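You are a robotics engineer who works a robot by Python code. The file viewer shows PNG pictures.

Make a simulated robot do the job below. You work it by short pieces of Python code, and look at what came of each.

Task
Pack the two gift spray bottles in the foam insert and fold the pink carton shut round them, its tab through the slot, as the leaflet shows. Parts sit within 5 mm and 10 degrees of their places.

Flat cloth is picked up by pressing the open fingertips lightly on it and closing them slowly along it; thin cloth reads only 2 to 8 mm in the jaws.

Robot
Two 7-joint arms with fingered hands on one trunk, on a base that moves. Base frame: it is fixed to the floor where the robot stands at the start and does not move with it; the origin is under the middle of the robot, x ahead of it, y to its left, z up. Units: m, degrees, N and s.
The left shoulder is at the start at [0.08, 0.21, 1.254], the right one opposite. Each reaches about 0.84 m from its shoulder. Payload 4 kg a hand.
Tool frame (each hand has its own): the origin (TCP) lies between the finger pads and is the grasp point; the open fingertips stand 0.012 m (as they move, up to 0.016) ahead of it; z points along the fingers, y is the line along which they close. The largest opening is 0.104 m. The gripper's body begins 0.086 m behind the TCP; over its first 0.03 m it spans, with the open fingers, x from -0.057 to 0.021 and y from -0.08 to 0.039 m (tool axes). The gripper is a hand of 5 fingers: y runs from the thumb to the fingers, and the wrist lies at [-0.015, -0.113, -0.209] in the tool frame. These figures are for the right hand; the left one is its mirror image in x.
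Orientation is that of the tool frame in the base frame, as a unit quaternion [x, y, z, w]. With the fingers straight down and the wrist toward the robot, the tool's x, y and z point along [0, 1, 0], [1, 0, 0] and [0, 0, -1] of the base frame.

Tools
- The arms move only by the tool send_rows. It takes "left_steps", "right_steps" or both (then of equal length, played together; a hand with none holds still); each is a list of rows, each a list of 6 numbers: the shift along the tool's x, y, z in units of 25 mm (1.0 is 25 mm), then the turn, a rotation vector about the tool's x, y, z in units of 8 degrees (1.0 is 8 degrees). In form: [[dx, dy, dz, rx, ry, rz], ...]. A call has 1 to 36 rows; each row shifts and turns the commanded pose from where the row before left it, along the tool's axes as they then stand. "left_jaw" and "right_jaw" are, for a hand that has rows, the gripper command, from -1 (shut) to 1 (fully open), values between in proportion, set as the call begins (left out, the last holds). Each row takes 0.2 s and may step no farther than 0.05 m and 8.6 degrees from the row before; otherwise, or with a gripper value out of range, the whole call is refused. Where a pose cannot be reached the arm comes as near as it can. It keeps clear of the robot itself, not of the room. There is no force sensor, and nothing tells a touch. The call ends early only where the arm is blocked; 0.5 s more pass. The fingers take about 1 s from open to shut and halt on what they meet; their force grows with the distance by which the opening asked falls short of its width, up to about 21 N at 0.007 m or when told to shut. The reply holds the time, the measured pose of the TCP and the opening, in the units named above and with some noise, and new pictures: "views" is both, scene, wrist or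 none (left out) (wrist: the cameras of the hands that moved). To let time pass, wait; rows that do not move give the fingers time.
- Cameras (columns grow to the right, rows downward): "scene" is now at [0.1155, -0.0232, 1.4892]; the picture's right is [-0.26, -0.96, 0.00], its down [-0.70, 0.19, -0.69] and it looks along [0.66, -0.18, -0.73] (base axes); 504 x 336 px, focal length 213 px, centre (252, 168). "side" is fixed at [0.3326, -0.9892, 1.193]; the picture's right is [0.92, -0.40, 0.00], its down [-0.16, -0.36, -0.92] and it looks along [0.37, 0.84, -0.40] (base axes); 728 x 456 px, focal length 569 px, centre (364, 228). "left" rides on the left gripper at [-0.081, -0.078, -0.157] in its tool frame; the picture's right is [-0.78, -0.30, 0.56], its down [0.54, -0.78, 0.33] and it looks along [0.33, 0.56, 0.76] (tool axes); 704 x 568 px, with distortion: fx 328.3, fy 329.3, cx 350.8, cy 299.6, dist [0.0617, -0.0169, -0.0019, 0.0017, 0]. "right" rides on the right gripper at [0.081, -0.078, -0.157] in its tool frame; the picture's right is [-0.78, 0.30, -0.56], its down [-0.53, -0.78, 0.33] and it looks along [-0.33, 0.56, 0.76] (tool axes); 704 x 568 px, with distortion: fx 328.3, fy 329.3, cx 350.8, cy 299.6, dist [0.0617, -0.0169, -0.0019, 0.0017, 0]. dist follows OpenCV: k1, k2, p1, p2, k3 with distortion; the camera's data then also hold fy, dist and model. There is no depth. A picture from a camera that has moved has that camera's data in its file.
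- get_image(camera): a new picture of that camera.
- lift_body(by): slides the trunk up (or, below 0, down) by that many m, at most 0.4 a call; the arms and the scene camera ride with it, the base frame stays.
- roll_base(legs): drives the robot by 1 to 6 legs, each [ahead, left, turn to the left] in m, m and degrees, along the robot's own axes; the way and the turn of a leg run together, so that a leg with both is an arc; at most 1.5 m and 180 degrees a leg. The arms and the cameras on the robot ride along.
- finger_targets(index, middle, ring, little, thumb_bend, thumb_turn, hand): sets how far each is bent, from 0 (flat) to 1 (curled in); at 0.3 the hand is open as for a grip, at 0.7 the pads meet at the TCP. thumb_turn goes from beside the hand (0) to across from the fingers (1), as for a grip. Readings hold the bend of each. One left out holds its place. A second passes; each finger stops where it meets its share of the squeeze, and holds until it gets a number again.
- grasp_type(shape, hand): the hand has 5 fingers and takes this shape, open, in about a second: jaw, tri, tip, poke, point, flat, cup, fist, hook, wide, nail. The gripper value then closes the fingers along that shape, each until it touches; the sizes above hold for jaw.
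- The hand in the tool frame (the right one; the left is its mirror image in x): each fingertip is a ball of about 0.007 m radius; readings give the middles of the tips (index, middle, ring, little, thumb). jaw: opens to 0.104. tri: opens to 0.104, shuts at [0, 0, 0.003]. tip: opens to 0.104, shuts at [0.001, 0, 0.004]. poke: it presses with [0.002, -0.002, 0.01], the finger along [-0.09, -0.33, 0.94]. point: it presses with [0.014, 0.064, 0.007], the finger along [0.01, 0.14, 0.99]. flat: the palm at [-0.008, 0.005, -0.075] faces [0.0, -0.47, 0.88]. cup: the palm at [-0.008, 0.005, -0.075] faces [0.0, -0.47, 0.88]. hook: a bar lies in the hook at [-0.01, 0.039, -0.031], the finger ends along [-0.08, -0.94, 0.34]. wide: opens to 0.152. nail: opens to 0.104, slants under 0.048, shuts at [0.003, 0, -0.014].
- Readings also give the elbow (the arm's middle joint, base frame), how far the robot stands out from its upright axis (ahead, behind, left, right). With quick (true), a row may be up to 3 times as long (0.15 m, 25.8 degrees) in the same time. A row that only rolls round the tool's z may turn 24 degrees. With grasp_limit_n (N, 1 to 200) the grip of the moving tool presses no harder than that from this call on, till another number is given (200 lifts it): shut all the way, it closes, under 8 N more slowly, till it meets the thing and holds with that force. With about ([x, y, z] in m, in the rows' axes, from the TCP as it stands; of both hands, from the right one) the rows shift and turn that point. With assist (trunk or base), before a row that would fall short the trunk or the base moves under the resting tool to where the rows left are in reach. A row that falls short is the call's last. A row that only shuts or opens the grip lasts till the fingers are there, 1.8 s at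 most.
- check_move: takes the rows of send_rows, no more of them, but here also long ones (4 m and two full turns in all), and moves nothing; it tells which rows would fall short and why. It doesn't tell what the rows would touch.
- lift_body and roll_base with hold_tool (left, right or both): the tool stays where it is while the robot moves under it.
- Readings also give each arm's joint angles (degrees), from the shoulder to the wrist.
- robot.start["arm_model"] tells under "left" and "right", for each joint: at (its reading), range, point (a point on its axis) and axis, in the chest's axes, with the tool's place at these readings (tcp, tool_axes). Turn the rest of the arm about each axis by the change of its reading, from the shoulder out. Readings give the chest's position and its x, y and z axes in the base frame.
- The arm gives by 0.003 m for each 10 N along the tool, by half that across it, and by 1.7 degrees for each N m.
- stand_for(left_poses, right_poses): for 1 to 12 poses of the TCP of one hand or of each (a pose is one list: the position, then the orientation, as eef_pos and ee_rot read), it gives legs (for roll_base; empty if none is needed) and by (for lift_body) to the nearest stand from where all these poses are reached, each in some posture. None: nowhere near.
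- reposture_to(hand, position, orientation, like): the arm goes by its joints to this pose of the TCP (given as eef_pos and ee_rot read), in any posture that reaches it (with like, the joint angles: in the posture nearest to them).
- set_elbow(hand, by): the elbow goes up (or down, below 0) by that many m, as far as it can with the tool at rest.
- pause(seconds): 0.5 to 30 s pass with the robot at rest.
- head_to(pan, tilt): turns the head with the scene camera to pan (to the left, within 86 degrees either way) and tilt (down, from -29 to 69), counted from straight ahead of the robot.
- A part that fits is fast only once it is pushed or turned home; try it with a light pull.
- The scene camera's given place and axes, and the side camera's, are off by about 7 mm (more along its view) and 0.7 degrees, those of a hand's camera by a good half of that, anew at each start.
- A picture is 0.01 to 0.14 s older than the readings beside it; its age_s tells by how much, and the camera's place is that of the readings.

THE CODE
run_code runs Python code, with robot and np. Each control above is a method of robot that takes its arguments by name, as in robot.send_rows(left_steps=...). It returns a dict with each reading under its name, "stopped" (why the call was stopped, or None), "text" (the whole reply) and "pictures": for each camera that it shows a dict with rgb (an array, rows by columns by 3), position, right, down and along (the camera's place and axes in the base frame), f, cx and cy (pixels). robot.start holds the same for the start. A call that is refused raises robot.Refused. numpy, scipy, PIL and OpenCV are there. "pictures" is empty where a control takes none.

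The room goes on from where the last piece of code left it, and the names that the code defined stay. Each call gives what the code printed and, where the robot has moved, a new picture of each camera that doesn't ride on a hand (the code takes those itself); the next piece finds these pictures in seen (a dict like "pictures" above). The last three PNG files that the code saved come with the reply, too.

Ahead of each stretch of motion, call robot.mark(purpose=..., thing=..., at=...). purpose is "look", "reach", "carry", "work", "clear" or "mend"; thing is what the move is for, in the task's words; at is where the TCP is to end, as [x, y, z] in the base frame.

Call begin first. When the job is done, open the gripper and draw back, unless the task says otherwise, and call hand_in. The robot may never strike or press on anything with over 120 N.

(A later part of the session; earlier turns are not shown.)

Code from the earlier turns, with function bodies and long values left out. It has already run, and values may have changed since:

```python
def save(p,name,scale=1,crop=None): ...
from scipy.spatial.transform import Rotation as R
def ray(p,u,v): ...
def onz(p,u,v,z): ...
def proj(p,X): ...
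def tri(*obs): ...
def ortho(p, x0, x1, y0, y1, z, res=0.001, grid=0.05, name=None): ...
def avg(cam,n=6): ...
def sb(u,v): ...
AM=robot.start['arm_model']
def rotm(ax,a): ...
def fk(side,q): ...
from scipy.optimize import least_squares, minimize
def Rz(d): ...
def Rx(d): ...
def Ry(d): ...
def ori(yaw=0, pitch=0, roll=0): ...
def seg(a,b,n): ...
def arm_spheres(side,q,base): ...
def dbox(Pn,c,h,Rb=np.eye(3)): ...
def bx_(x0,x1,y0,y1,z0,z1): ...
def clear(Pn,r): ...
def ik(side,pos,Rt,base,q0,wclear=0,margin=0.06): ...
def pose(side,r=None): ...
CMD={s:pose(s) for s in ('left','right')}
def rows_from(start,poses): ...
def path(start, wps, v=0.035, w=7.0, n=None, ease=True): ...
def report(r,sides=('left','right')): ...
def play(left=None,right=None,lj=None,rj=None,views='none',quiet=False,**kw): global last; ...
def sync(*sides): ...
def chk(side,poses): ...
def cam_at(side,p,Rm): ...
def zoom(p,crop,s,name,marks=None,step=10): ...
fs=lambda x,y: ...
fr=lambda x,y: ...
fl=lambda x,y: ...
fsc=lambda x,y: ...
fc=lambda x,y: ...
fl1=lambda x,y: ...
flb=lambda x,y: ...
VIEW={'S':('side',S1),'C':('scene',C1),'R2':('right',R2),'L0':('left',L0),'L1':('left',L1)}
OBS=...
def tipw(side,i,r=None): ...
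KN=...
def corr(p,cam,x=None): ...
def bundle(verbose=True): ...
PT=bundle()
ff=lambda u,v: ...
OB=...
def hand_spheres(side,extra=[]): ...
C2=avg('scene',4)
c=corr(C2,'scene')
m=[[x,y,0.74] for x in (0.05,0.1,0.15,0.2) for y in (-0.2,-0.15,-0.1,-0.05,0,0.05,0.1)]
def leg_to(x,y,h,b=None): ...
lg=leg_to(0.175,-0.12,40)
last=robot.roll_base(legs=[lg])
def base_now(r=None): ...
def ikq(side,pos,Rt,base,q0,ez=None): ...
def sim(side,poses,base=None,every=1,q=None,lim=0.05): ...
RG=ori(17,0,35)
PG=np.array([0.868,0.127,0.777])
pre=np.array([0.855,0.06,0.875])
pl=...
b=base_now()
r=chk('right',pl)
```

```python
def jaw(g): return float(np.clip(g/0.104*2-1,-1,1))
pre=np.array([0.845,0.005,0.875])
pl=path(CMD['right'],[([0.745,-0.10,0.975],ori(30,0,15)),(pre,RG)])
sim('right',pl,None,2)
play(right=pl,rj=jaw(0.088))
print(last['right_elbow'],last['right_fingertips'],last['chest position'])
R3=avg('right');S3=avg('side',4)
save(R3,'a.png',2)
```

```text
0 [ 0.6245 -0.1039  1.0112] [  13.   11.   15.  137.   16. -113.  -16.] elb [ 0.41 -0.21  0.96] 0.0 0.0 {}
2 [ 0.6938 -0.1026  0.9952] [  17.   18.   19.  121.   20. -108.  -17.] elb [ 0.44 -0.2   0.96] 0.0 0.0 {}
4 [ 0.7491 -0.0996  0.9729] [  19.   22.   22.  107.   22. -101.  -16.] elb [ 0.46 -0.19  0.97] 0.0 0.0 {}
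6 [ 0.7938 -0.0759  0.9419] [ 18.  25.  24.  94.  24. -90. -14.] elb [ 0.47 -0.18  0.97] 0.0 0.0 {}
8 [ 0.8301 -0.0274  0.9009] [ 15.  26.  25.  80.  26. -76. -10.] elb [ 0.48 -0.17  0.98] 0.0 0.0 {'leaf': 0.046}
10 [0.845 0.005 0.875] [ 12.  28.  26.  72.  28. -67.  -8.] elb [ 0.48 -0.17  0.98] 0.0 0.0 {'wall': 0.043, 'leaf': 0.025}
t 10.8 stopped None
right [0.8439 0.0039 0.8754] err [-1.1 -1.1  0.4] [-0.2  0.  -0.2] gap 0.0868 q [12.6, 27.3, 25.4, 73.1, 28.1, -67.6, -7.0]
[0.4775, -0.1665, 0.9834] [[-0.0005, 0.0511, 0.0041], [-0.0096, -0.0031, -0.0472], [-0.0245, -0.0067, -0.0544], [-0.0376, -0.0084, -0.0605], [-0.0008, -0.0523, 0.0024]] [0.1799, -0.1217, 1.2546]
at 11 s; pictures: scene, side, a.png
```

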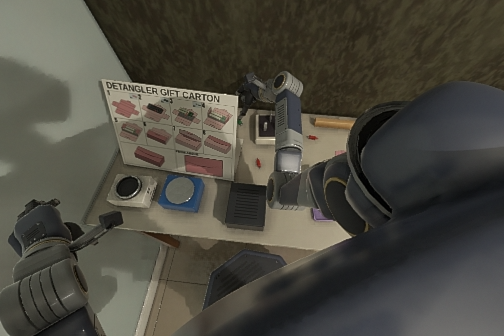

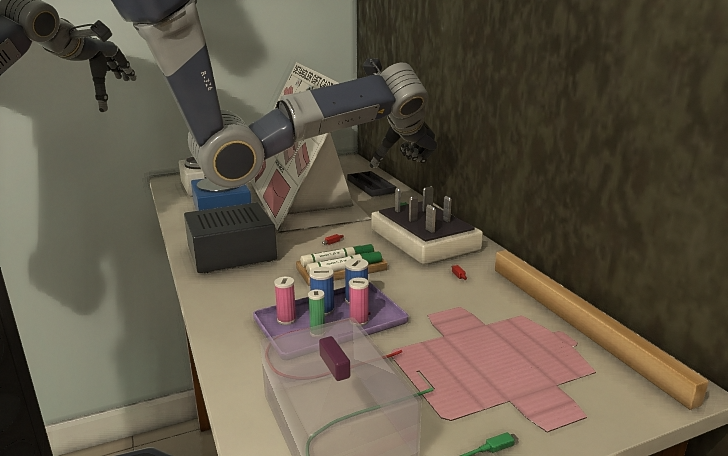

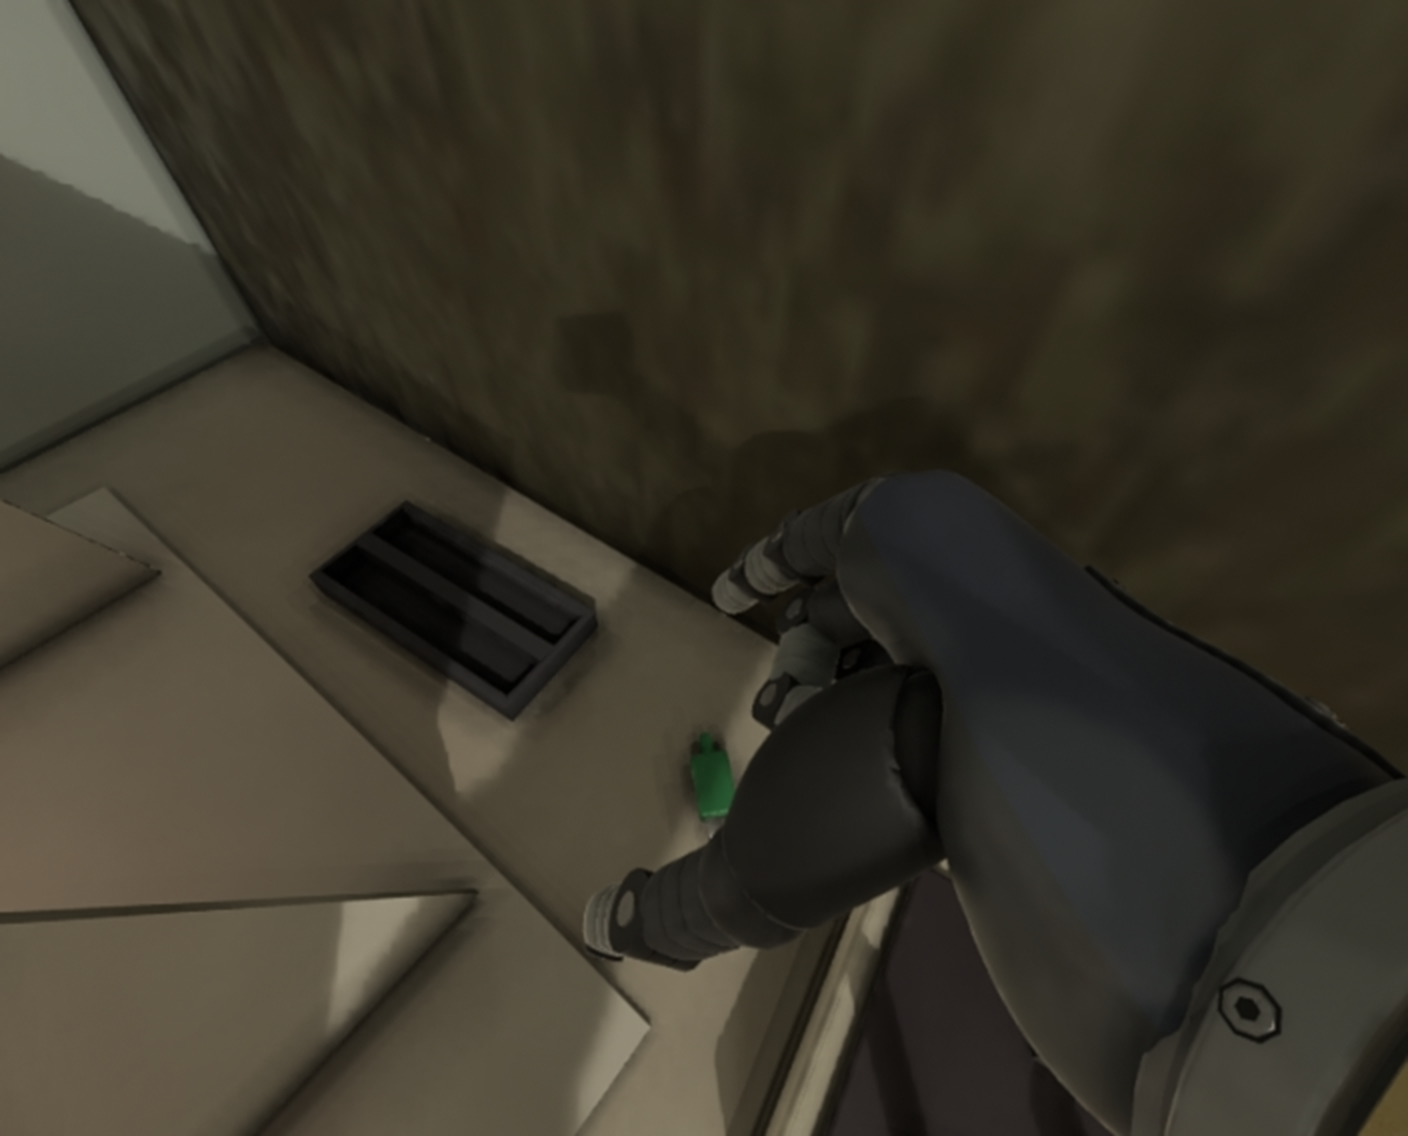

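```python
def bright(p,g=0.6,k=1.0):
    q=dict(p);q['rgb']=np.clip(255*(k*p['rgb']/255.)**g,0,255).astype(np.uint8);return q
R3c=corr(R3,'right')
zoom(bright(R3,0.6,1.5),(140,230,400,420),5.5,'a.png',proj(R3c,[tipw('right',0),[0.8374,0.1038,0.779],[0.8996,0.1065,0.779],[0.8341,0.2386,0.779],[0.8981,0.2416,0.779]]))
zoom(bright(R3,0.6,1.5),(220,420,400,540),6,'b.png',proj(R3c,[tipw('right',4),PT['lf_base'],PT['pad_fl']]))
```

```text
at 11 s; pictures: a.png, b.png
```

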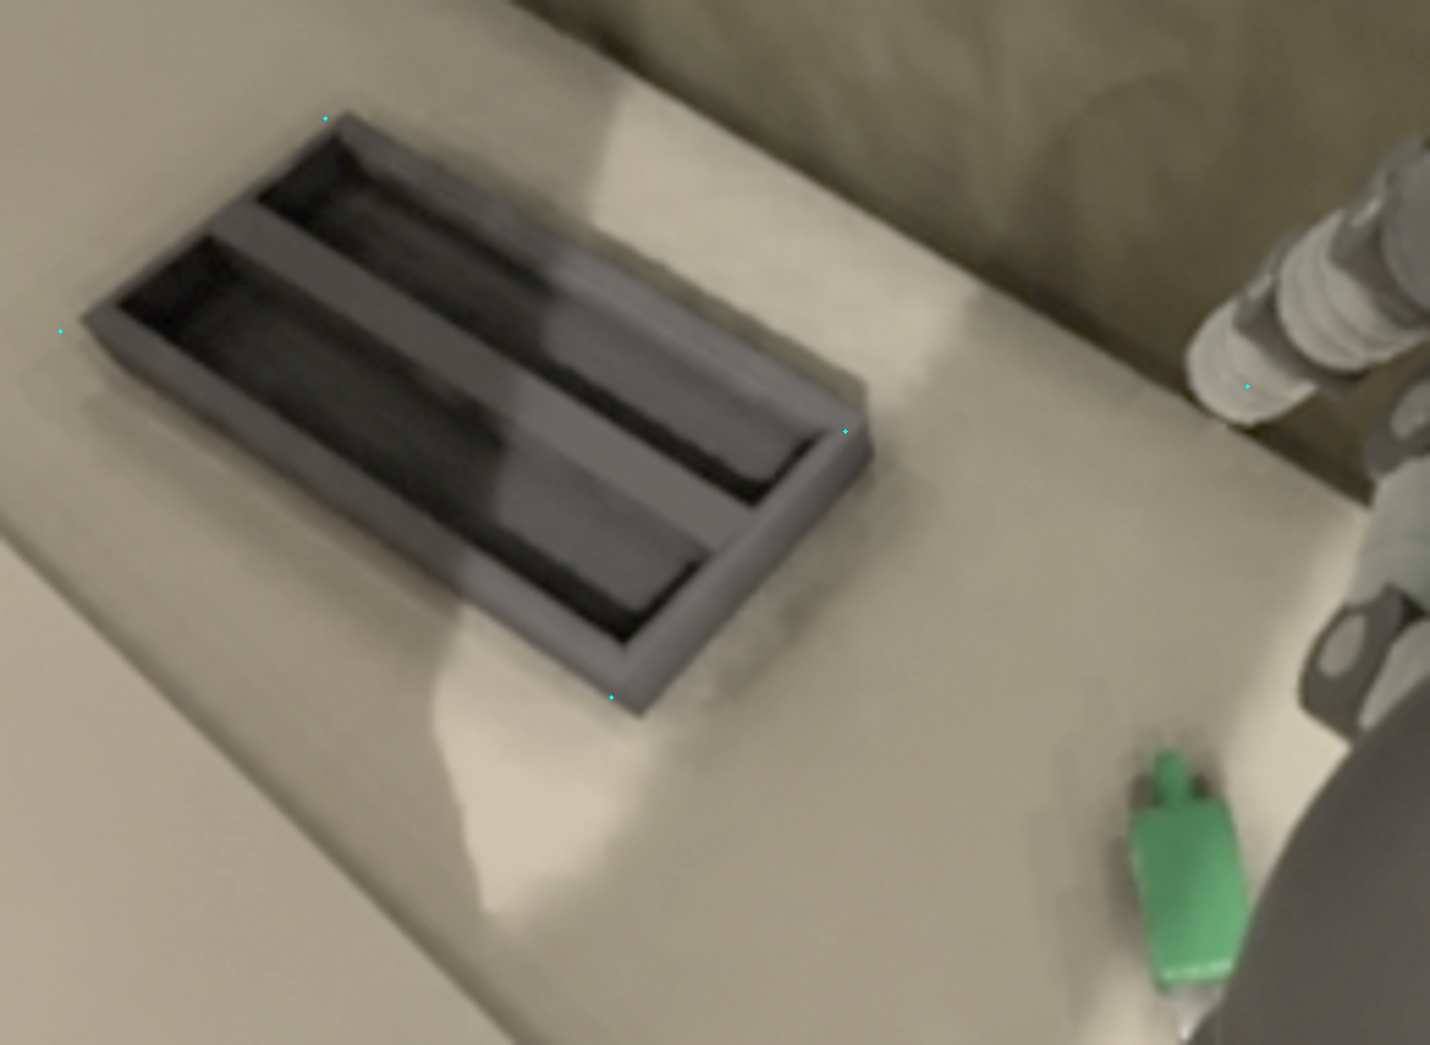

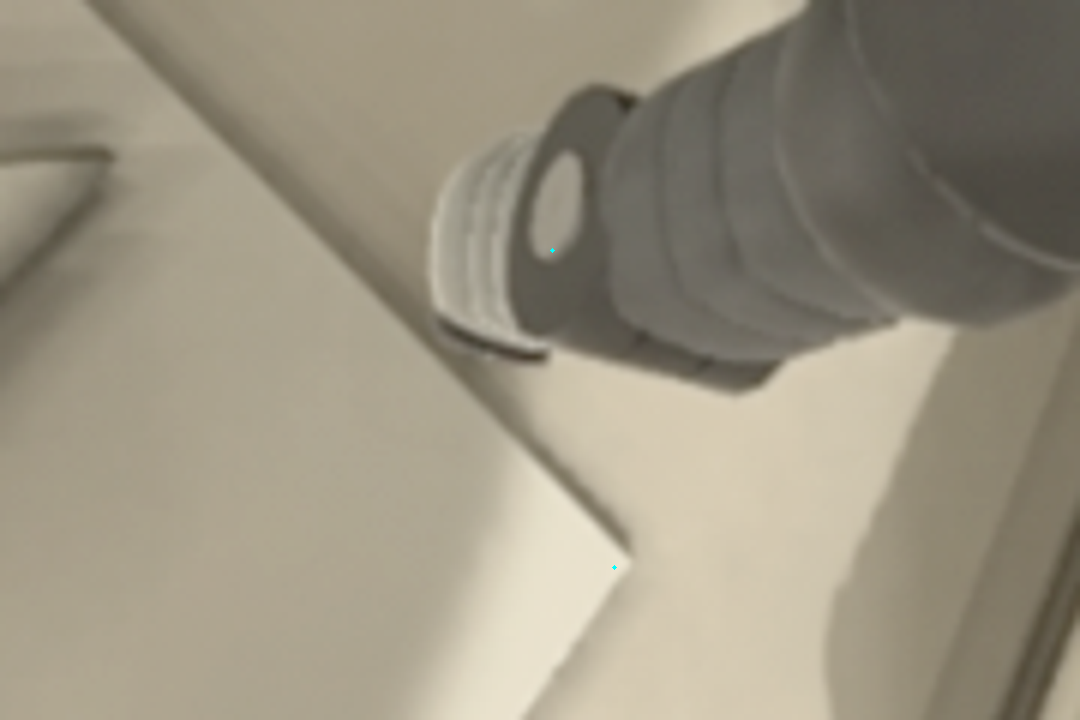

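```python
f3=lambda x,y:(140+x/5.5,230+y/5.5);f3b=lambda x,y:(220+x/6,420+y/6)
VIEW['R3']=('right',R3)
OBS['T_foam_nr']={'S':ff(368,367),'R3':f3(640,716)}
OBS['T_foam_fr']={'S':ff(605,325),'R3':f3(876,458)}
OBS['foam_nl']={'S':ff(123,143),'R3':f3(80,318)}
OBS['foam_fl']={'S':ff(358,108),'R3':f3(347,109)}
OBS['foam_fr']={'S':ff(612,268),'R3':f3(866,416)}
OBS['lf_base']['R3']=f3b(633,563)
OBS['gus']={'S':fs(732,216),'R3':f3b(112,158)}
KN+=[('R3',tipw('right',0),f3(1240,371)),('R3',tipw('right',4),f3b(530,240))]
PT=bundle()
for k,v in PT.items():
    if 'foam' in k or 'lf' in k or 'gus' in k:print(k,v)
R3c=corr(R3,'right')
print([onz(R3c,*f3(*a),0.7795) for a in [(622,645),(718,555),(756,508),(835,425),(115,305),(205,236)]])
print('wall',onz(R3c,*f3(560,30),0.765),onz(R3c,*f3(1360,505),0.765))
print(last['right_elbow'])
b=base_now();q=np.array(last['right_joint angles'])
for cz,ez in [(1.254,None),(1.254,1.03),(1.254,1.06),(1.2,0.98),(1.2,1.0),(1.17,0.98)]:
    bb=(b[0],b[1],b[2],cz)
    q1=ikq('right',*CMD['right'],bb,q if ez is None else np.array([50,40,-40,75,45,-60,25.]),ez)[0]
    print(cz,ez);sim('right',path(CMD['right'],[([0.868,0.11,0.805],RG),([0.87,0.127,0.777],RG)]),bb,3,q1)
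```

```text
pad_nr R2 [0.9514 0.3061]
pad_fl R2 [-0.9415  0.2251]
psu_fr R2 [ 0.0335 -0.9217]
known S [ 0.1502 -1.0865]
known S [-2.2579  0.2823]
side [-1.9 -1.6 -2.4] [0.53 0.49 0.2 ]
scene [ 1.1 -1.9  6.1] [0.42 0.26 0.16]
left [ 1.5 -4.2 -0.3] [ 0.04 -0.16  0.22]
right [ 1.9 -2.6  0.9] [ 0.07 -0.   -0.38]
zt 0.7645606298363122
lf_tr [ 0.7398 -0.0188  1.0277]
lf_tl [0.7737 0.3985 1.0279]
lf_base [ 0.7821 -0.0226  0.765 ]
T_foam_nr [0.8409 0.1027 0.7645]
T_foam_fr [0.904  0.1032 0.7646]
foam_nl [0.8386 0.2363 0.7782]
foam_fl [0.9023 0.2373 0.7788]
foam_fr [0.9042 0.1036 0.7782]
gus [0.7786 0.0599 0.7702]
[array([0.8455, 0.1066, 0.7795]), array([0.8672, 0.1052, 0.7795]), array([0.878 , 0.1062, 0.7795]), array([0.8993, 0.1062, 0.7795]), array([0.8442, 0.2325, 0.7795]), array([0.8644, 0.2327, 0.7795])]
wall [0.9521 0.2323 0.765 ] [0.9474 0.0226 0.765 ]
[0.4775, -0.1665, 0.9834]
1.254 None
0 [0.8488 0.0198 0.8701] [ 12.  29.  25.  69.  27. -65.  -7.] elb [ 0.48 -0.16  0.98] 0.0 0.0 {'wall': 0.04, 'leaf': 0.021}
3 [0.8651 0.0921 0.8237] [  7.  35.  23.  51.  26. -49.  -7.] elb [ 0.5  -0.14  1.  ] 0.0 0.0 {'wall': 0.023, 'leaf': 0.019}
6 [0.87  0.127 0.777] [  7.  41.  23.  32.  29. -37. -14.] elb [ 0.52 -0.13  1.02] 0.0 0.0 {'wall': 0.018, 'table': 0.017, 'leaf': -0.002, 'pins': 0.032}
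1.254 1.03
0 [0.8488 0.0198 0.8701] [ 65.  43. -71.  69.  60. -41.  23.] elb [ 0.55 -0.33  1.03] 0.0 0.0 {'wall': 0.04, 'leaf': 0.021}
3 [0.8651 0.0921 0.8237] [ 46.  46. -68.  51.  63. -30.  23.] elb [ 0.58 -0.27  1.04] 0.0 0.0 {'wall': 0.023, 'leaf': 0.014}
6 [0.87  0.127 0.777] [ 32.  47. -62.  32.  77. -22.   8.] elb [ 0.59 -0.22  1.04] 0.0 0.0 {'wall': 0.018, 'table': 0.017, 'leaf': 0.027, 'pins': 0.035}
1.254 1.06
0 [0.8488 0.0198 0.8701] [ 67.  50. -83.  69.  66. -35.  29.] elb [ 0.57 -0.35  1.06] 0.0 0.0 {'wall': 0.04, 'leaf': 0.021}
3 [0.8651 0.0921 0.8237] [ 48.  50. -79.  51.  70. -26.  27.] elb [ 0.6  -0.28  1.06] 0.0 0.0 {'wall': 0.023, 'leaf': 0.013}
6 [0.87  0.127 0.777] [ 33.  49. -70.  32.  84. -20.   9.] elb [ 0.6  -0.22  1.05] 0.0 0.0 {'wall': 0.018, 'table': 0.017, 'leaf': 0.028, 'pins': 0.035}
1.2 0.98
0 [0.8488 0.0198 0.8701] [ 64.  45. -65.  76.  56. -50.  28.] elb [ 0.55 -0.33  0.98] 0.0 0.0 {'wall': 0.04, 'leaf': 0.021}
3 [0.8651 0.0921 0.8237] [ 48.  47. -64.  60.  55. -39.  31.] elb [ 0.58 -0.28  0.99] 0.0 0.0 {'wall': 0.023, 'leaf': 0.013}
6 [0.87  0.127 0.777] [ 38.  48. -62.  46.  60. -30.  26.] elb [ 0.59 -0.24  0.99] 0.0 0.0 {'wall': 0.018, 'table': 0.017, 'leaf': 0.032, 'pins': 0.04}
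1.2 1.0
0 [0.8488 0.0198 0.8701] [ 67.  49. -73.  76.  60. -46.  32.] elb [ 0.57 -0.35  1.  ] 0.0 0.0 {'wall': 0.04, 'leaf': 0.021}
3 [0.8651 0.0921 0.8237] [ 50.  50. -71.  60.  59. -36.  34.] elb [ 0.59 -0.29  1.  ] 0.0 0.0 {'wall': 0.023, 'leaf': 0.014}
6 [0.87  0.127 0.777] [ 40.  50. -69.  46.  64. -28.  28.] elb [ 0.6  -0.25  1.  ] 0.0 0.0 {'wall': 0.018, 'table': 0.017, 'leaf': 0.032, 'pins': 0.041}
1.17 0.98
0 [0.8488 0.0198 0.8701] [ 67.  52. -72.  79.  60. -49.  35.] elb [ 0.57 -0.35  0.98] 0.0 0.0 {'wall': 0.04, 'leaf': 0.021}
3 [0.8651 0.0921 0.8237] [ 51.  52. -71.  64.  57. -40.  37.] elb [ 0.6  -0.3   0.98] 0.0 0.0 {'wall': 0.023, 'leaf': 0.014}
6 [0.87  0.127 0.777] [ 42.  52. -70.  51.  60. -32.  34.] elb [ 0.6  -0.26  0.98] 0.0 0.0 {'wall': 0.018, 'table': 0.017, 'leaf': 0.031, 'pins': 0.043}
at 11 s; pictures: none, as the robot has not moved
```

```python
PG=np.array([0.8715,0.127,0.7755])
b=base_now();q=np.array(last['right_joint angles'])
def jpath(side,qa,qb,b,n=9):
    out=[]
    for t in np.linspace(0,1,n):
        Pn,r,p,Rm=arm_spheres(side,qa+(qb-qa)*t,b)
        tips=p+np.array(last[side+'_fingertips'])@Rm.T
        c=clear(np.vstack([Pn,tips]),np.r_[r,[0.008]*5]);out.append((p,{k:round(v,3) for k,v in c.items() if v<0.05}))
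    return out
for ez in (0.99,1.0,1.015):
    q1,e,a,c,el=ikq('right',*CMD['right'],b,np.array([50,35,-40,73,45,-55,15.]),ez);print(ez,q1.round(0),el)
    for o in jpath('right',q,q1,b,5):print('   ',o)
    sim('right',path(CMD['right'],[([0.868,0.11,0.805],RG),(PG,RG)]),b,3,q1)
```

```text
0.99 [ 56.  31. -42.  72.  48. -54.  11.] [ 0.5071 -0.2821  0.9899]
    (array([0.8434, 0.0033, 0.8794]), {'wall': 0.042, 'leaf': 0.026})
    (array([0.8593, 0.0098, 0.9003]), {'wall': 0.026, 'leaf': 0.04})
    (array([0.8643, 0.0129, 0.907 ]), {'wall': 0.021, 'leaf': 0.045})
    (array([0.8595, 0.0117, 0.8983]), {'wall': 0.026, 'leaf': 0.039})
    (array([0.845, 0.005, 0.875]), {'wall': 0.041, 'leaf': 0.025, 'pins': 0.049})
0 [0.8484 0.0201 0.8702] [ 53.  32. -42.  69.  48. -52.  13.] elb [ 0.51 -0.28  0.99] 0.0 0.0 {'wall': 0.04, 'leaf': 0.021}
3 [0.8644 0.0931 0.8232] [ 38.  38. -42.  50.  51. -38.  14.] elb [ 0.55 -0.24  1.01] 0.0 0.0 {'wall': 0.024, 'leaf': 0.014}
6 [0.8715 0.127  0.7755] [ 26.  43. -38.  31.  63. -27.   2.] elb [ 0.57 -0.2   1.03] 0.0 0.0 {'wall': 0.017, 'table': 0.016, 'leaf': 0.021, 'pins': 0.033}
1.0 [ 61.  34. -53.  72.  52. -51.  15.] [ 0.5165 -0.3031  0.9998]
    (array([0.8434, 0.0033, 0.8794]), {'wall': 0.042, 'leaf': 0.026})
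    (array([0.8643, 0.0149, 0.91  ]), {'wall': 0.021, 'leaf': 0.046})
    (array([0.8707, 0.0204, 0.9205]), {'wall': 0.015})
    (array([0.8642, 0.0179, 0.9084]), {'wall': 0.022, 'leaf': 0.044})
    (array([0.845, 0.005, 0.875]), {'wall': 0.041, 'leaf': 0.025, 'pins': 0.049})
0 [0.8484 0.0201 0.8702] [ 58.  35. -52.  69.  52. -49.  16.] elb [ 0.52 -0.3   1.  ] 0.0 0.0 {'wall': 0.04, 'leaf': 0.021}
3 [0.8644 0.0931 0.8232] [ 41.  41. -51.  50.  55. -35.  17.] elb [ 0.56 -0.25  1.02] 0.0 0.0 {'wall': 0.024, 'leaf': 0.013}
6 [0.8715 0.127  0.7755] [ 28.  45. -46.  31.  69. -25.   4.] elb [ 0.57 -0.21  1.03] 0.0 0.0 {'wall': 0.017, 'table': 0.016, 'leaf': 0.024, 'pins': 0.033}
1.015 [ 66.  38. -63.  72.  56. -46.  19.] [ 0.5289 -0.3256  1.0147]
    (array([0.8434, 0.0033, 0.8794]), {'wall': 0.042, 'leaf': 0.026})
    (array([0.8701, 0.0228, 0.923 ]), {'wall': 0.016})
    (array([0.8775, 0.0322, 0.9388]), {'wall': 0.008})
    (array([0.8691, 0.0278, 0.922 ]), {'wall': 0.017})
    (array([0.845, 0.005, 0.875]), {'wall': 0.041, 'leaf': 0.025, 'pins': 0.049})
0 [0.8484 0.0201 0.8702] [ 62.  39. -63.  69.  56. -45.  20.] elb [ 0.54 -0.32  1.02] 0.0 0.0 {'wall': 0.04, 'leaf': 0.021}
3 [0.8644 0.0931 0.8232] [ 44.  43. -61.  50.  60. -32.  21.] elb [ 0.57 -0.26  1.03] 0.0 0.0 {'wall': 0.024, 'leaf': 0.013}
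6 [0.8715 0.127  0.7755] [ 30.  46. -55.  31.  74. -24.   5.] elb [ 0.58 -0.21  1.04] 0.0 0.0 {'wall': 0.017, 'table': 0.016, 'leaf': 0.026, 'pins': 0.033}
at 11 s; pictures: none, as the robot has not moved
```

```python
OB['wall']=bx_(0.946,2,-2,2,0,3)
OB['leaf']=(np.array([0.681,0.196,0.896]),np.array([0.003,0.21,0.152]),Rz(-4.6)@Ry(29.5))
p1=np.array([0.855,0.0,0.85])
q1,e,a,c,el=ikq('right',p1,RG,b,np.array([50,35,-40,73,45,-55,15.]),1.0);print(q1.round(0),el)
for o in jpath('right',q,q1,b,7):print('   ',o)
sim('right',path((p1,RG),[([0.868,0.04,0.815],RG),([0.871,0.105,0.80],RG),(PG,RG)],v=0.02),b,1,q1)
print(cam_at('right',*CMD['right'])['position'])
```

```text
[ 59.  34. -51.  66.  55. -47.   9.] [ 0.5188 -0.2984  0.9998]
    (array([0.8434, 0.0033, 0.8794]), {'wall': 0.046, 'leaf': 0.024})
    (array([0.8583, 0.0143, 0.8968]), {'wall': 0.031, 'leaf': 0.035})
    (array([0.8674, 0.0216, 0.9061]), {'wall': 0.022, 'leaf': 0.042})
    (array([0.8714, 0.0245, 0.906 ]), {'wall': 0.019, 'leaf': 0.043})
    (array([0.8706, 0.0223, 0.8963]), {'wall': 0.019, 'leaf': 0.038})
    (array([0.8653, 0.0144, 0.8773]), {'wall': 0.025, 'leaf': 0.031})
    (array([0.855, 0.   , 0.85 ]), {'wall': 0.035, 'leaf': 0.028, 'pinbase': 0.049, 'pins': 0.028})
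0 [0.8579 0.0058 0.8427] [ 58.  35. -51.  63.  56. -46.   9.] elb [ 0.52 -0.3   1.  ] 0.0 0.0 {'wall': 0.035, 'leaf': 0.029, 'pinbase': 0.043, 'pins': 0.028}
1 [0.8631 0.0183 0.8294] [ 54.  36. -50.  59.  57. -43.   8.] elb [ 0.53 -0.29  1.  ] 0.0 0.0 {'wall': 0.029, 'leaf': 0.034, 'pinbase': 0.039, 'pins': 0.024}
2 [0.8669 0.032  0.819 ] [ 51.  37. -50.  55.  59. -40.   7.] elb [ 0.54 -0.28  1.01] 0.0 0.0 {'wall': 0.026, 'leaf': 0.041, 'pinbase': 0.045, 'pins': 0.029}
3 [0.8686 0.0472 0.8126] [ 48.  38. -50.  52.  59. -38.   8.] elb [ 0.55 -0.27  1.01] 0.0 0.0 {'wall': 0.024, 'leaf': 0.044, 'pinbase': 0.048, 'pins': 0.033}
4 [0.8696 0.0652 0.8089] [ 44.  39. -50.  49.  59. -35.   9.] elb [ 0.55 -0.26  1.01] 0.0 0.0 {'wall': 0.023, 'table': 0.049, 'leaf': 0.038, 'pins': 0.038}
5 [0.8704 0.0841 0.8059] [ 41.  41. -49.  46.  59. -33.  11.] elb [ 0.56 -0.25  1.02] 0.0 0.0 {'wall': 0.022, 'table': 0.046, 'leaf': 0.028, 'pins': 0.047}
6 [0.8709 0.1011 0.8016] [ 37.  42. -49.  43.  60. -31.  11.] elb [ 0.57 -0.24  1.02] 0.0 0.0 {'wall': 0.022, 'table': 0.042, 'leaf': 0.024}
7 [0.8713 0.1146 0.7925] [ 33.  43. -48.  38.  63. -29.  10.] elb [ 0.57 -0.22  1.03] 0.0 0.0 {'wall': 0.021, 'table': 0.033, 'leaf': 0.026, 'pins': 0.045}
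8 [0.8715 0.1233 0.7812] [ 30.  44. -47.  33.  66. -27.   6.] elb [ 0.57 -0.21  1.03] 0.0 0.0 {'wall': 0.021, 'table': 0.021, 'leaf': 0.025, 'pins': 0.037}
9 [0.8715 0.127  0.7755] [ 28.  45. -46.  31.  68. -26.   4.] elb [ 0.57 -0.21  1.03] 0.0 0.0 {'wall': 0.021, 'table': 0.016, 'leaf': 0.022, 'pins': 0.033}
[ 0.7777 -0.0407  1.0478]
at 11 s; pictures: none, as the robot has not moved
```

```python
def quat(Rm): return [float(x) for x in R.from_matrix(Rm).as_quat()]
last=robot.reposture_to(hand='right',position=[float(x) for x in p1],orientation=quat(RG),like=[float(x) for x in q1])
CMD['right']=(p1,RG);report(last,['right']);print(last['right_elbow'])
if last['stopped'] is None and last['right_elbow'][1]<-0.26:
    pl=path(CMD['right'],[([0.868,0.04,0.815],RG),([0.871,0.112,0.797],RG)],v=0.028)
    play(right=pl);print(last['right_elbow'])
R4=avg('right',4);R4c=corr(R4,'right')
zoom(bright(R4,0.7,1.2),(0,0,704,568),2,'a.png',proj(R4c,[PT[k] for k in PT if 'foam' in k]))
```

```text
t 13.5 stopped None
right [ 0.8557 -0.0003  0.8491] err [ 0.7 -0.3 -0.9] [0.  0.1 0.2] gap 0.0868 q [57.8, 32.9, -47.0, 66.6, 53.2, -49.3, 8.2]
[0.515, -0.2913, 0.997]
t 15.2 stopped None
right [0.8699 0.1119 0.7974] err [-1.1 -0.1  0.4] [-0.1 -0.1  0.2] gap 0.0868 q [33.6, 41.6, -44.1, 41.3, 57.5, -31.6, 10.9]
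[0.5659, -0.2229, 1.0229]
at 15 s; pictures: scene, side, a.png
```

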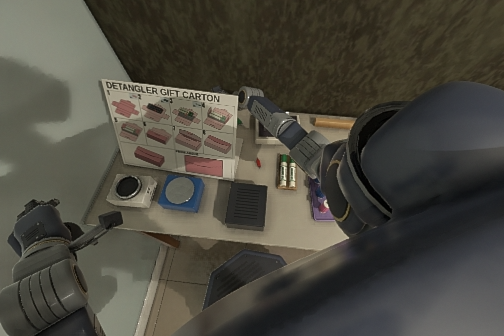

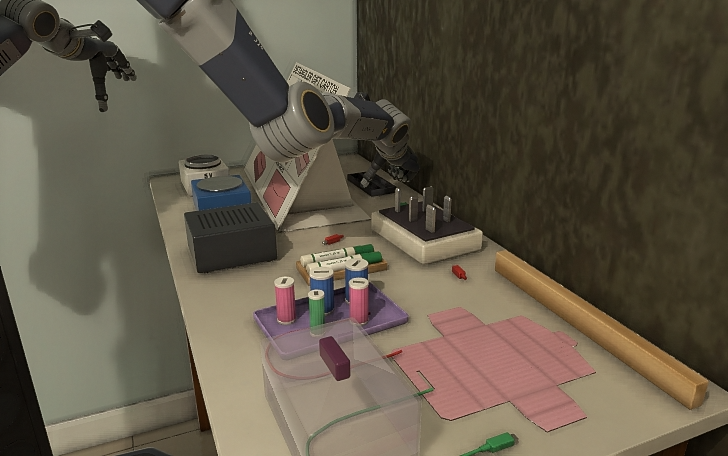

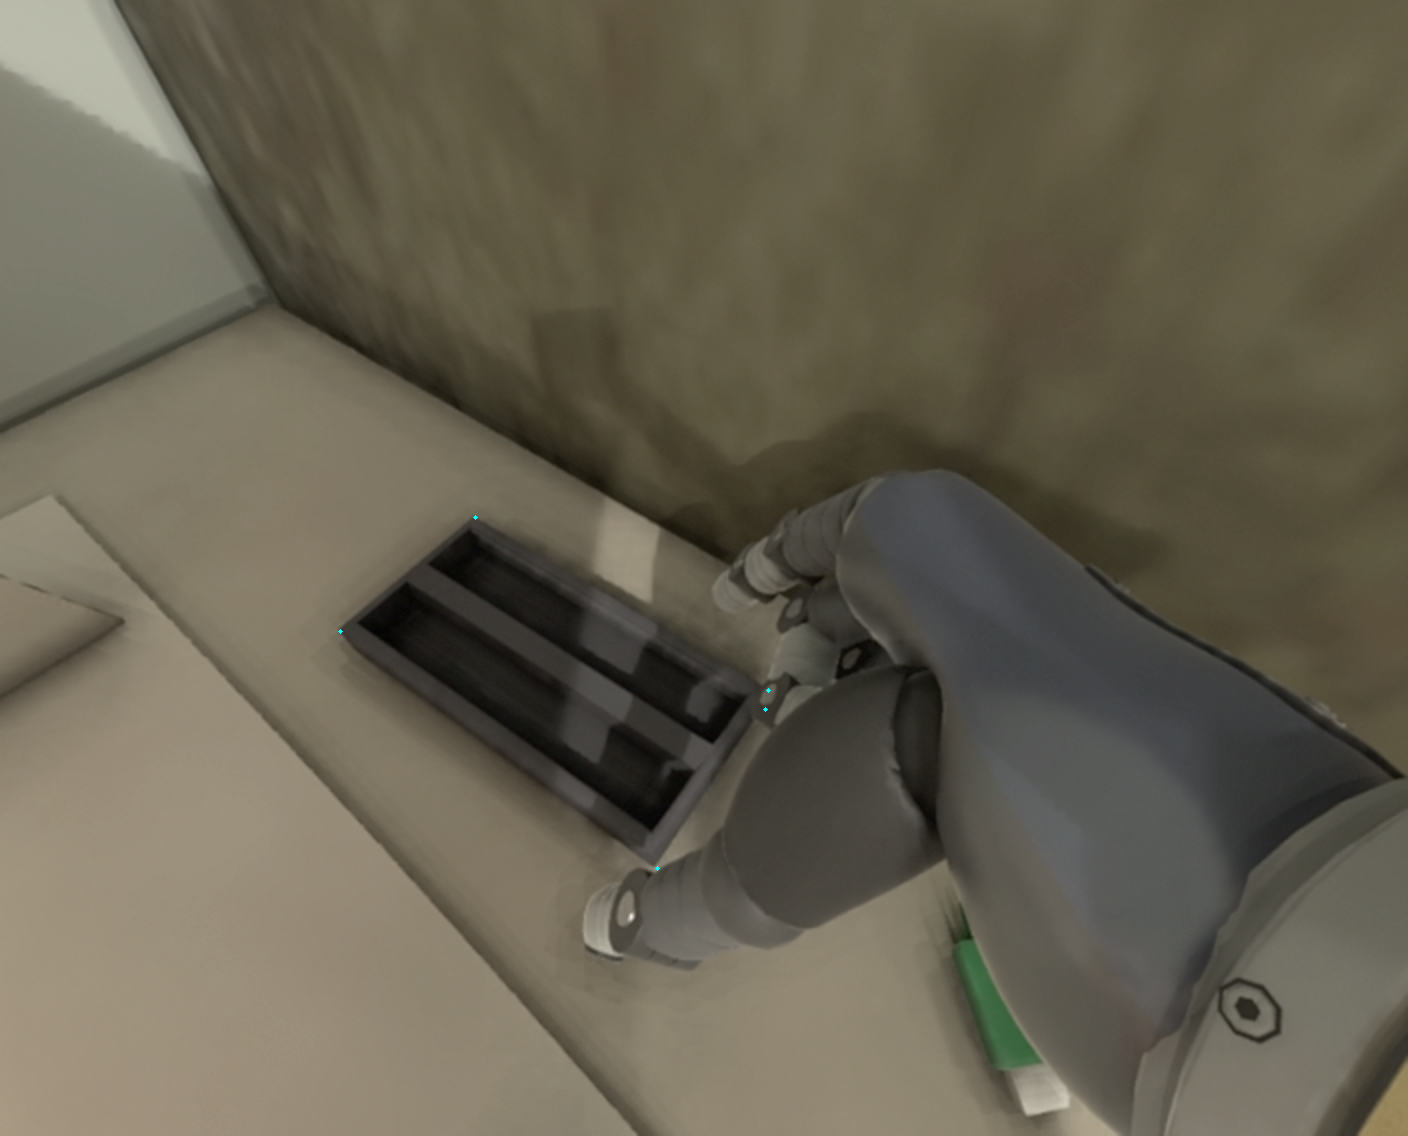

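```python
zoom(bright(R4,0.6,1.5),(160,245,400,445),6,'a.png')
zoom(bright(R4,0.6,1.5),(0,220,100,340),6,'b.png')
zoom(bright(R3,0.6,1.5),(0,220,100,340),6,'c.png')
```

```text
at 15 s; pictures: a.png, b.png, c.png
```

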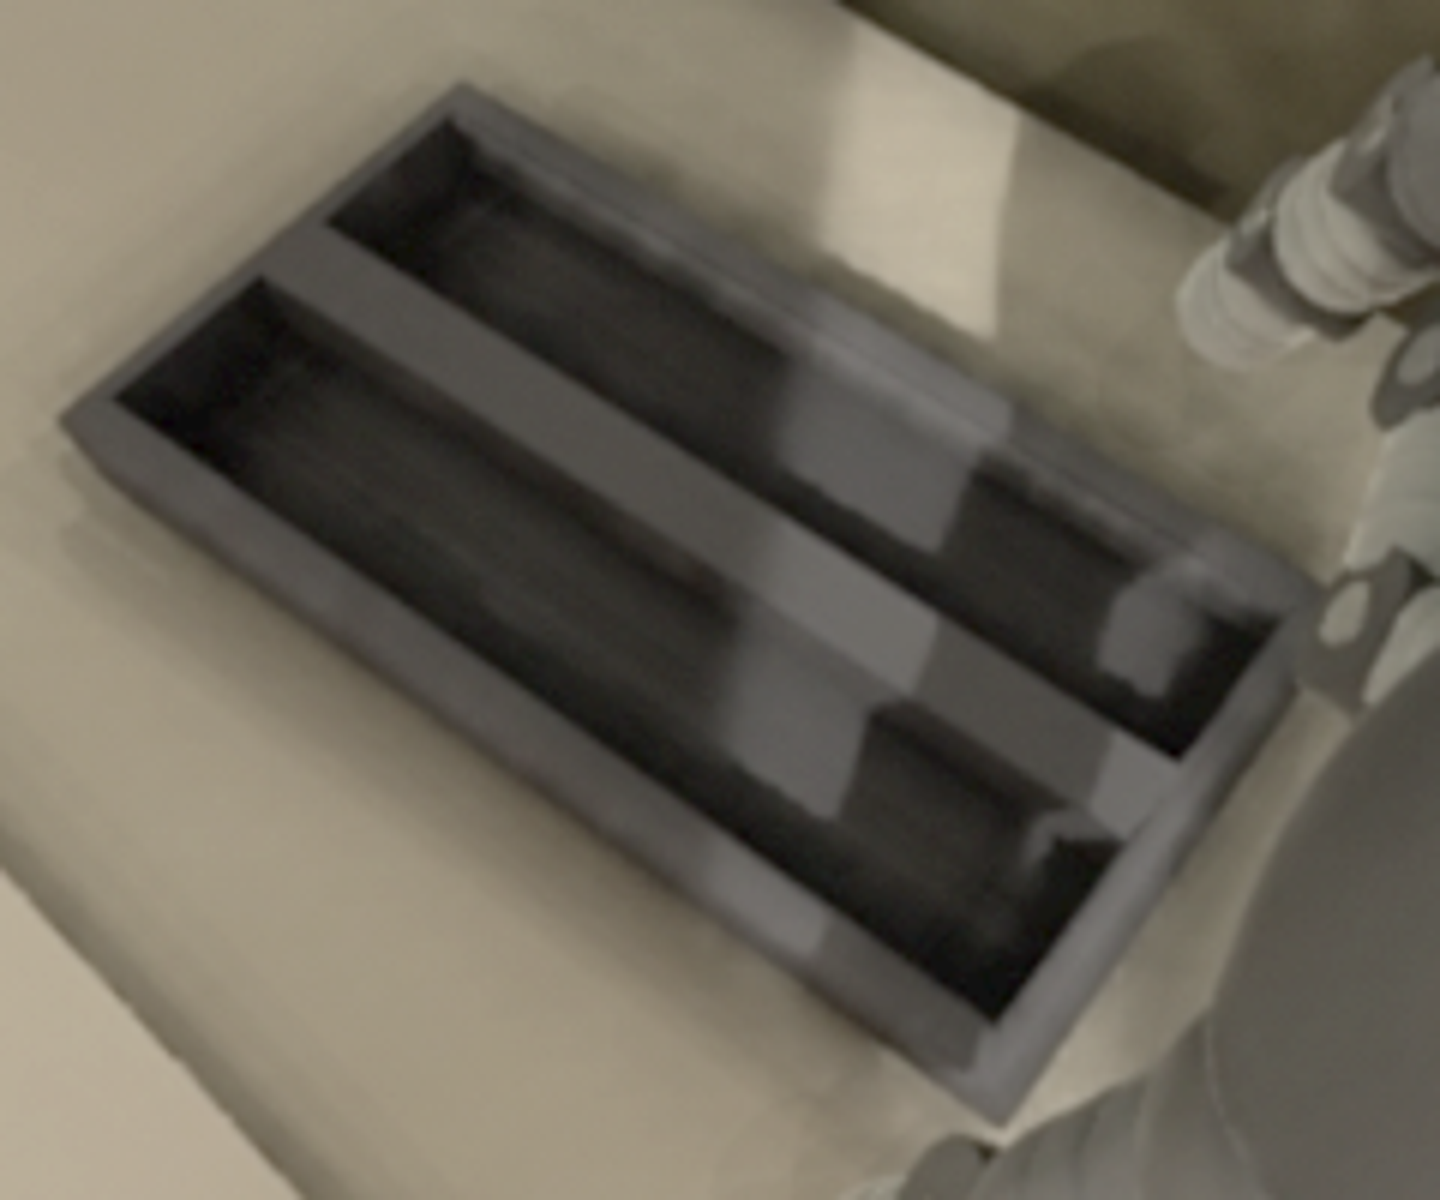

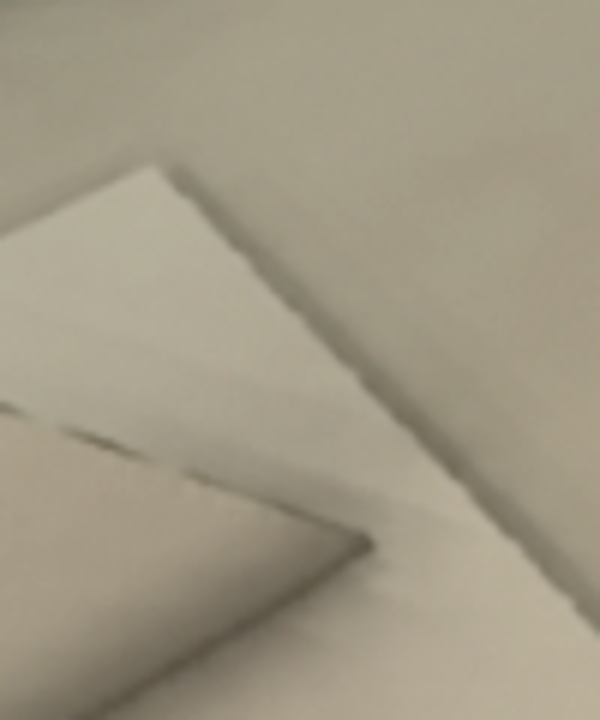

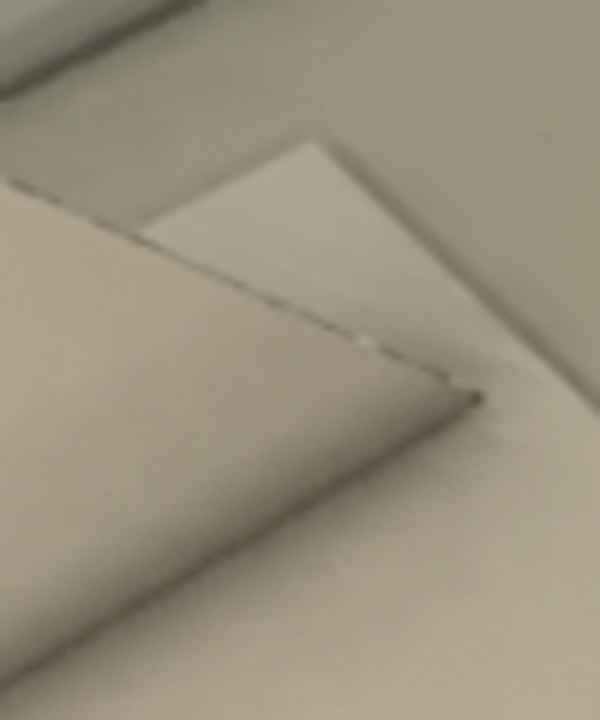

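```python
f4=lambda x,y:(160+x/6,245+y/6);f4b=lambda x,y:(x/6,220+y/6)
VIEW['R4']=('right',R4)
OBS['T_foam_nr']['R4']=f4(1002,1130)
OBS['foam_nl']['R4']=f4(58,419);OBS['foam_fl']['R4']=f4(462,80)
OBS['g1']={'R3':f3(624,646),'R4':f4(997,1026)}
OBS['g2']={'R3':f3(758,508),'R4':f4(1185,762)}
OBS['g3']={'R3':f3(114,305),'R4':f4(110,399)}
OBS['g4']={'R3':f3(207,235),'R4':f4(262,274)}
OBS['g5']={'R3':f3(254,201),'R4':f4(324,222)}
OBS['lb2']={'R3':f4b(313,139),'R4':f4b(154,161)}
OBS['gus2']={'R3':f4b(484,398),'R4':f4b(374,545)}
PT=bundle()
for k,v in PT.items():
    if 'foam' in k or 'l' in k or 'g' in k:print(k,v)
```

```text
pad_nr R2 [1.0187 0.3622]
psu_fr S [-0.0792  0.9679]
T_foam_fr S [ 0.9201 -0.2296]
known S [ 1.1746 -0.04  ]
known S [ 0.0549 -1.0733]
known S [-2.1535  0.0453]
known R3 [0.9284 0.2306]
side [ 0.6 -1.  -4.8] [0.41 0.34 0.45]
scene [ 1.  -1.9  6.3] [0.3  0.26 0.14]
left [ 1.9 -3.6  0.8] [-0.1  -0.12  0.27]
right [ 1.9 -2.7  1.6] [-0.06 -0.13 -0.42]
zt 0.7608478160992825
pad_nl [ 0.7702 -0.0832  0.8035]
pad_fl [ 0.873  -0.0751  0.804 ]
plug1 [ 0.6722 -0.0912  0.767 ]
plug2 [ 0.8113 -0.2983  0.7669]
psu_fl [ 0.5562 -0.009   0.8283]
psu_nl [ 0.425  -0.0067  0.8279]
fa_tl [0.6436 0.1663 0.8328]
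fa_bl [0.6107 0.1694 0.7746]
lf_tr [ 0.7408 -0.0183  1.0252]
lf_tl [0.7743 0.3999 1.0257]
lf_base [ 0.782  -0.0222  0.7619]
T_foam_nr [0.841  0.1045 0.7608]
T_foam_fr [0.905  0.1052 0.7608]
foam_nl [0.839  0.2407 0.7738]
foam_fl [0.9038 0.2422 0.7736]
foam_fr [0.9056 0.106  0.7737]
gus [0.7783 0.0612 0.7668]
g1 [0.8456 0.1077 0.7766]
g2 [0.8789 0.1082 0.7752]
g3 [0.8442 0.2381 0.7738]
g4 [0.8663 0.2379 0.7741]
g5 [0.8784 0.2428 0.7687]
lb2 [0.8166 0.3944 0.7659]
gus2 [0.7992 0.3123 0.765 ]
at 15 s; pictures: none, as the robot has not moved
```

```python
PG=np.array([0.8735,0.131,0.7728])
robot.mark(purpose='reach',thing='foam insert',at=list(map(float,PG)))
play(right=path(CMD['right'],[(PG+[0,-0.002,0.008],RG),(PG,RG)],v=0.012))
print(last['right_fingertips'],last['right_bend'])
play(right=[CMD['right']],rj=-1,grasp_limit_n=12)
print(last['right_fingertips'],last['right_bend'])
R5=avg('right',3);R5c=corr(R5,'right')
zoom(bright(R5,0.7,1.2),(130,220,480,520),4,'a.png',proj(R5c,[PT[k] for k in PT if 'foam' in k]))
```

```text
t 16.7 stopped None
right [0.8728 0.1315 0.7719] err [-0.7  0.5 -0.9] [0.  0.2 0.1] gap 0.0868 q [26.5, 44.4, -41.1, 29.8, 65.9, -26.3, 2.2]
[[-0.0005, 0.0511, 0.0041], [-0.0096, -0.0031, -0.0472], [-0.0245, -0.0067, -0.0544], [-0.0376, -0.0084, -0.0605], [-0.0008, -0.0523, 0.0024]] [0.36, 0.93, 0.95, 0.96, 0.37, 0.98]
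t 18.0 stopped None
right [0.873  0.1314 0.7719] err [-0.5  0.4 -0.9] [-0.2  0.   0.1] gap 0.0637 q [26.6, 44.4, -41.1, 29.8, 65.8, -26.3, 2.3]
[[0.0004, 0.0397, 0.004], [-0.0086, -0.0035, -0.0493], [-0.0257, -0.0062, -0.0565], [-0.0358, -0.008, -0.0629], [0.0007, -0.0389, 0.0036]] [0.45, 0.94, 0.96, 0.97, 0.45, 1.0]
at 18 s; pictures: scene, side, a.png
```

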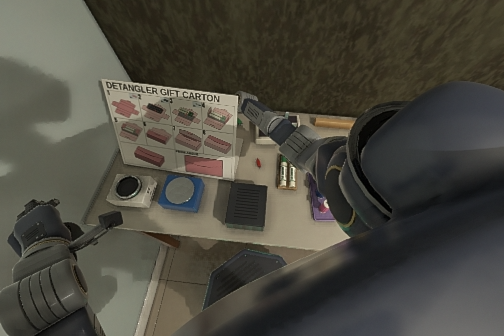

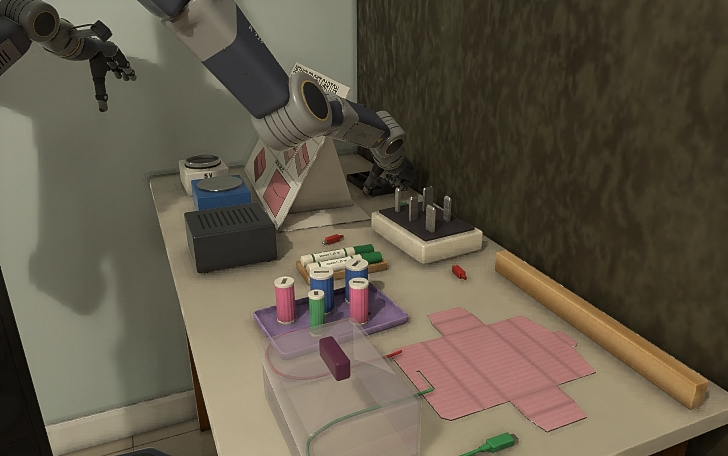

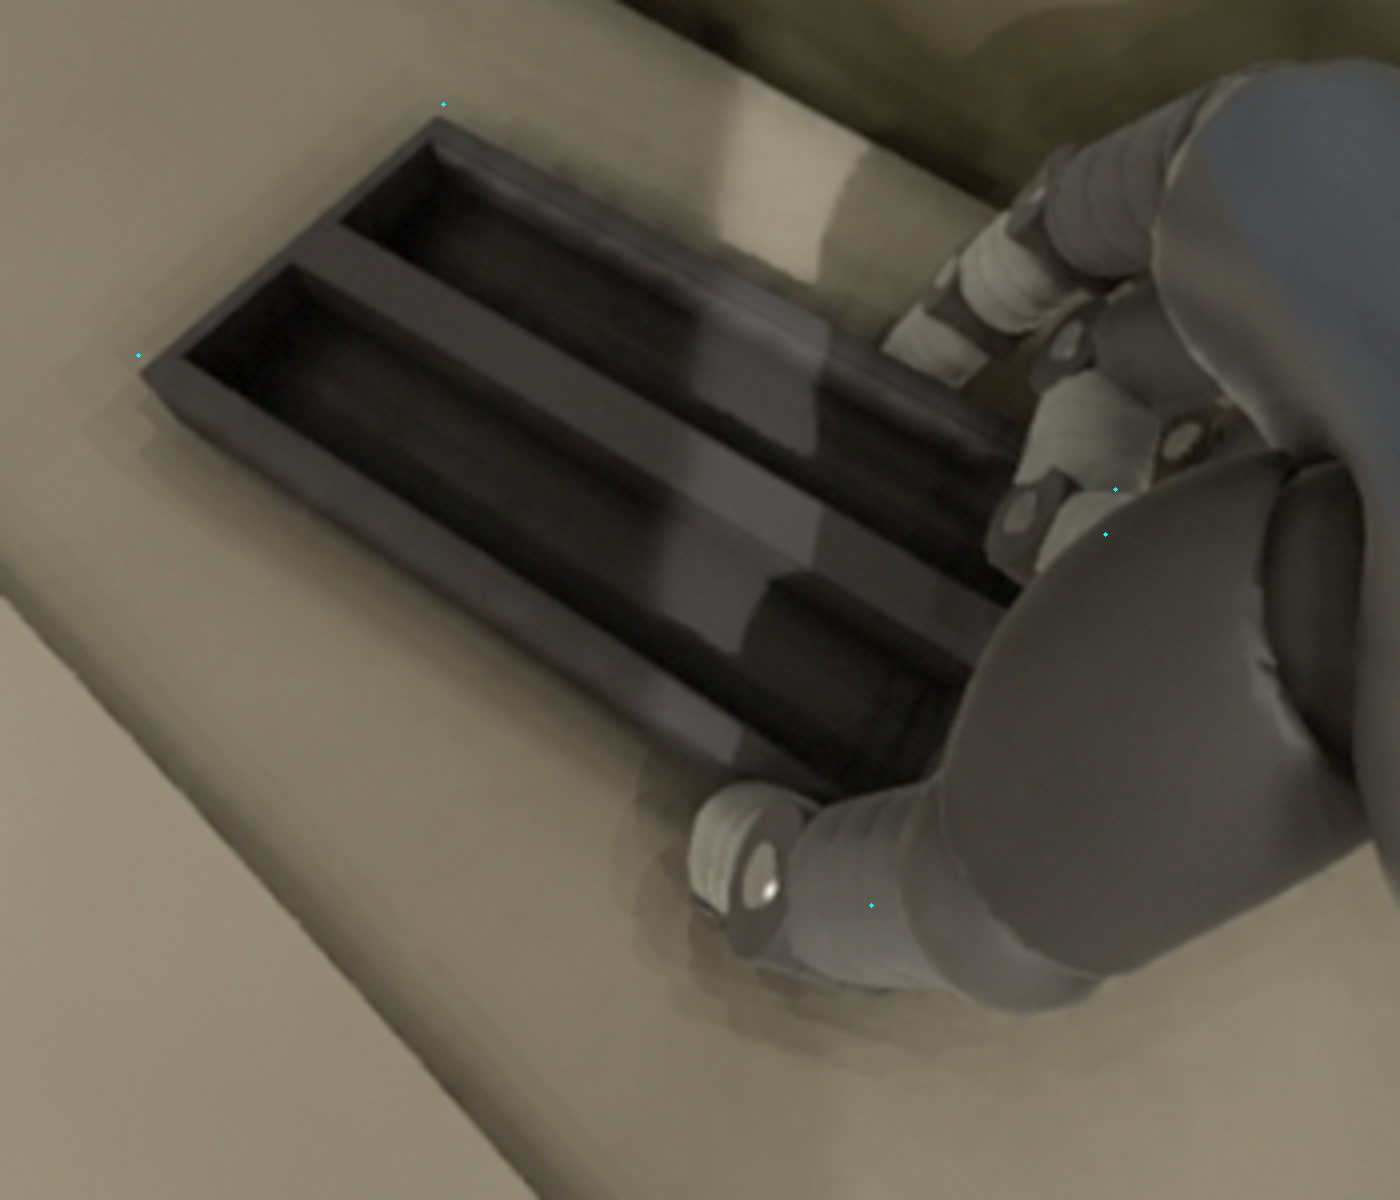

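```python
ZT=0.761
robot.mark(purpose='carry',thing='foam insert',at=[0.73,-0.55,0.775])
pl=path(CMD['right'],[([0.873,0.122,0.79],RG),([0.871,0.10,0.805],RG),([0.868,0.04,0.825],RG),([0.858,0.0,0.865],RG)],v=0.025)
sim('right',pl,None,2)
play(right=pl)
R6=avg('right',3)
zoom(bright(R6,0.7,1.2),(130,220,480,520),4,'a.png')
print(last['right_fingertips'],last['right_elbow'])
```

```text
0 [0.8733 0.1266 0.7833] [ 28.  44. -42.  33.  63. -28.   6.] elb [ 0.57 -0.21  1.03] 0.0 0.0 {'wall': 0.019, 'table': 0.023, 'leaf': 0.021, 'pins': 0.04}
2 [0.8705 0.092  0.8083] [ 37.  40. -44.  46.  56. -35.  11.] elb [ 0.56 -0.24  1.01] 0.0 0.0 {'wall': 0.022, 'table': 0.048, 'leaf': 0.024}
4 [0.8687 0.0491 0.8209] [ 46.  37. -44.  54.  55. -40.   8.] elb [ 0.54 -0.26  1.  ] 0.0 0.0 {'wall': 0.024, 'leaf': 0.04, 'pins': 0.04}
6 [0.8633 0.0152 0.8452] [ 53.  34. -44.  62.  53. -47.   8.] elb [ 0.53 -0.28  1.  ] 0.0 0.0 {'wall': 0.029, 'leaf': 0.031, 'pins': 0.035}
8 [ 0.858 -0.     0.865] [ 56.  33. -44.  68.  52. -52.   9.] elb [ 0.52 -0.29  1.  ] 0.0 0.0 {'wall': 0.034, 'leaf': 0.032, 'pins': 0.048}
t 20.3 stopped None
right [ 0.8592 -0.0008  0.8648] err [ 1.2 -0.8 -0.2] [-0.2  0.   0.1] gap 0.0627 q [58.1, 34.5, -47.6, 67.8, 53.1, -50.7, 10.4]
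[[-0.0001, 0.0386, 0.0036], [-0.009, -0.0021, -0.0577], [-0.0246, -0.0048, -0.0648], [-0.037, -0.0068, -0.0699], [0.0001, -0.0382, 0.0034]] [0.5185, -0.2945, 0.9999]
at 20 s; pictures: scene, side, a.png
```

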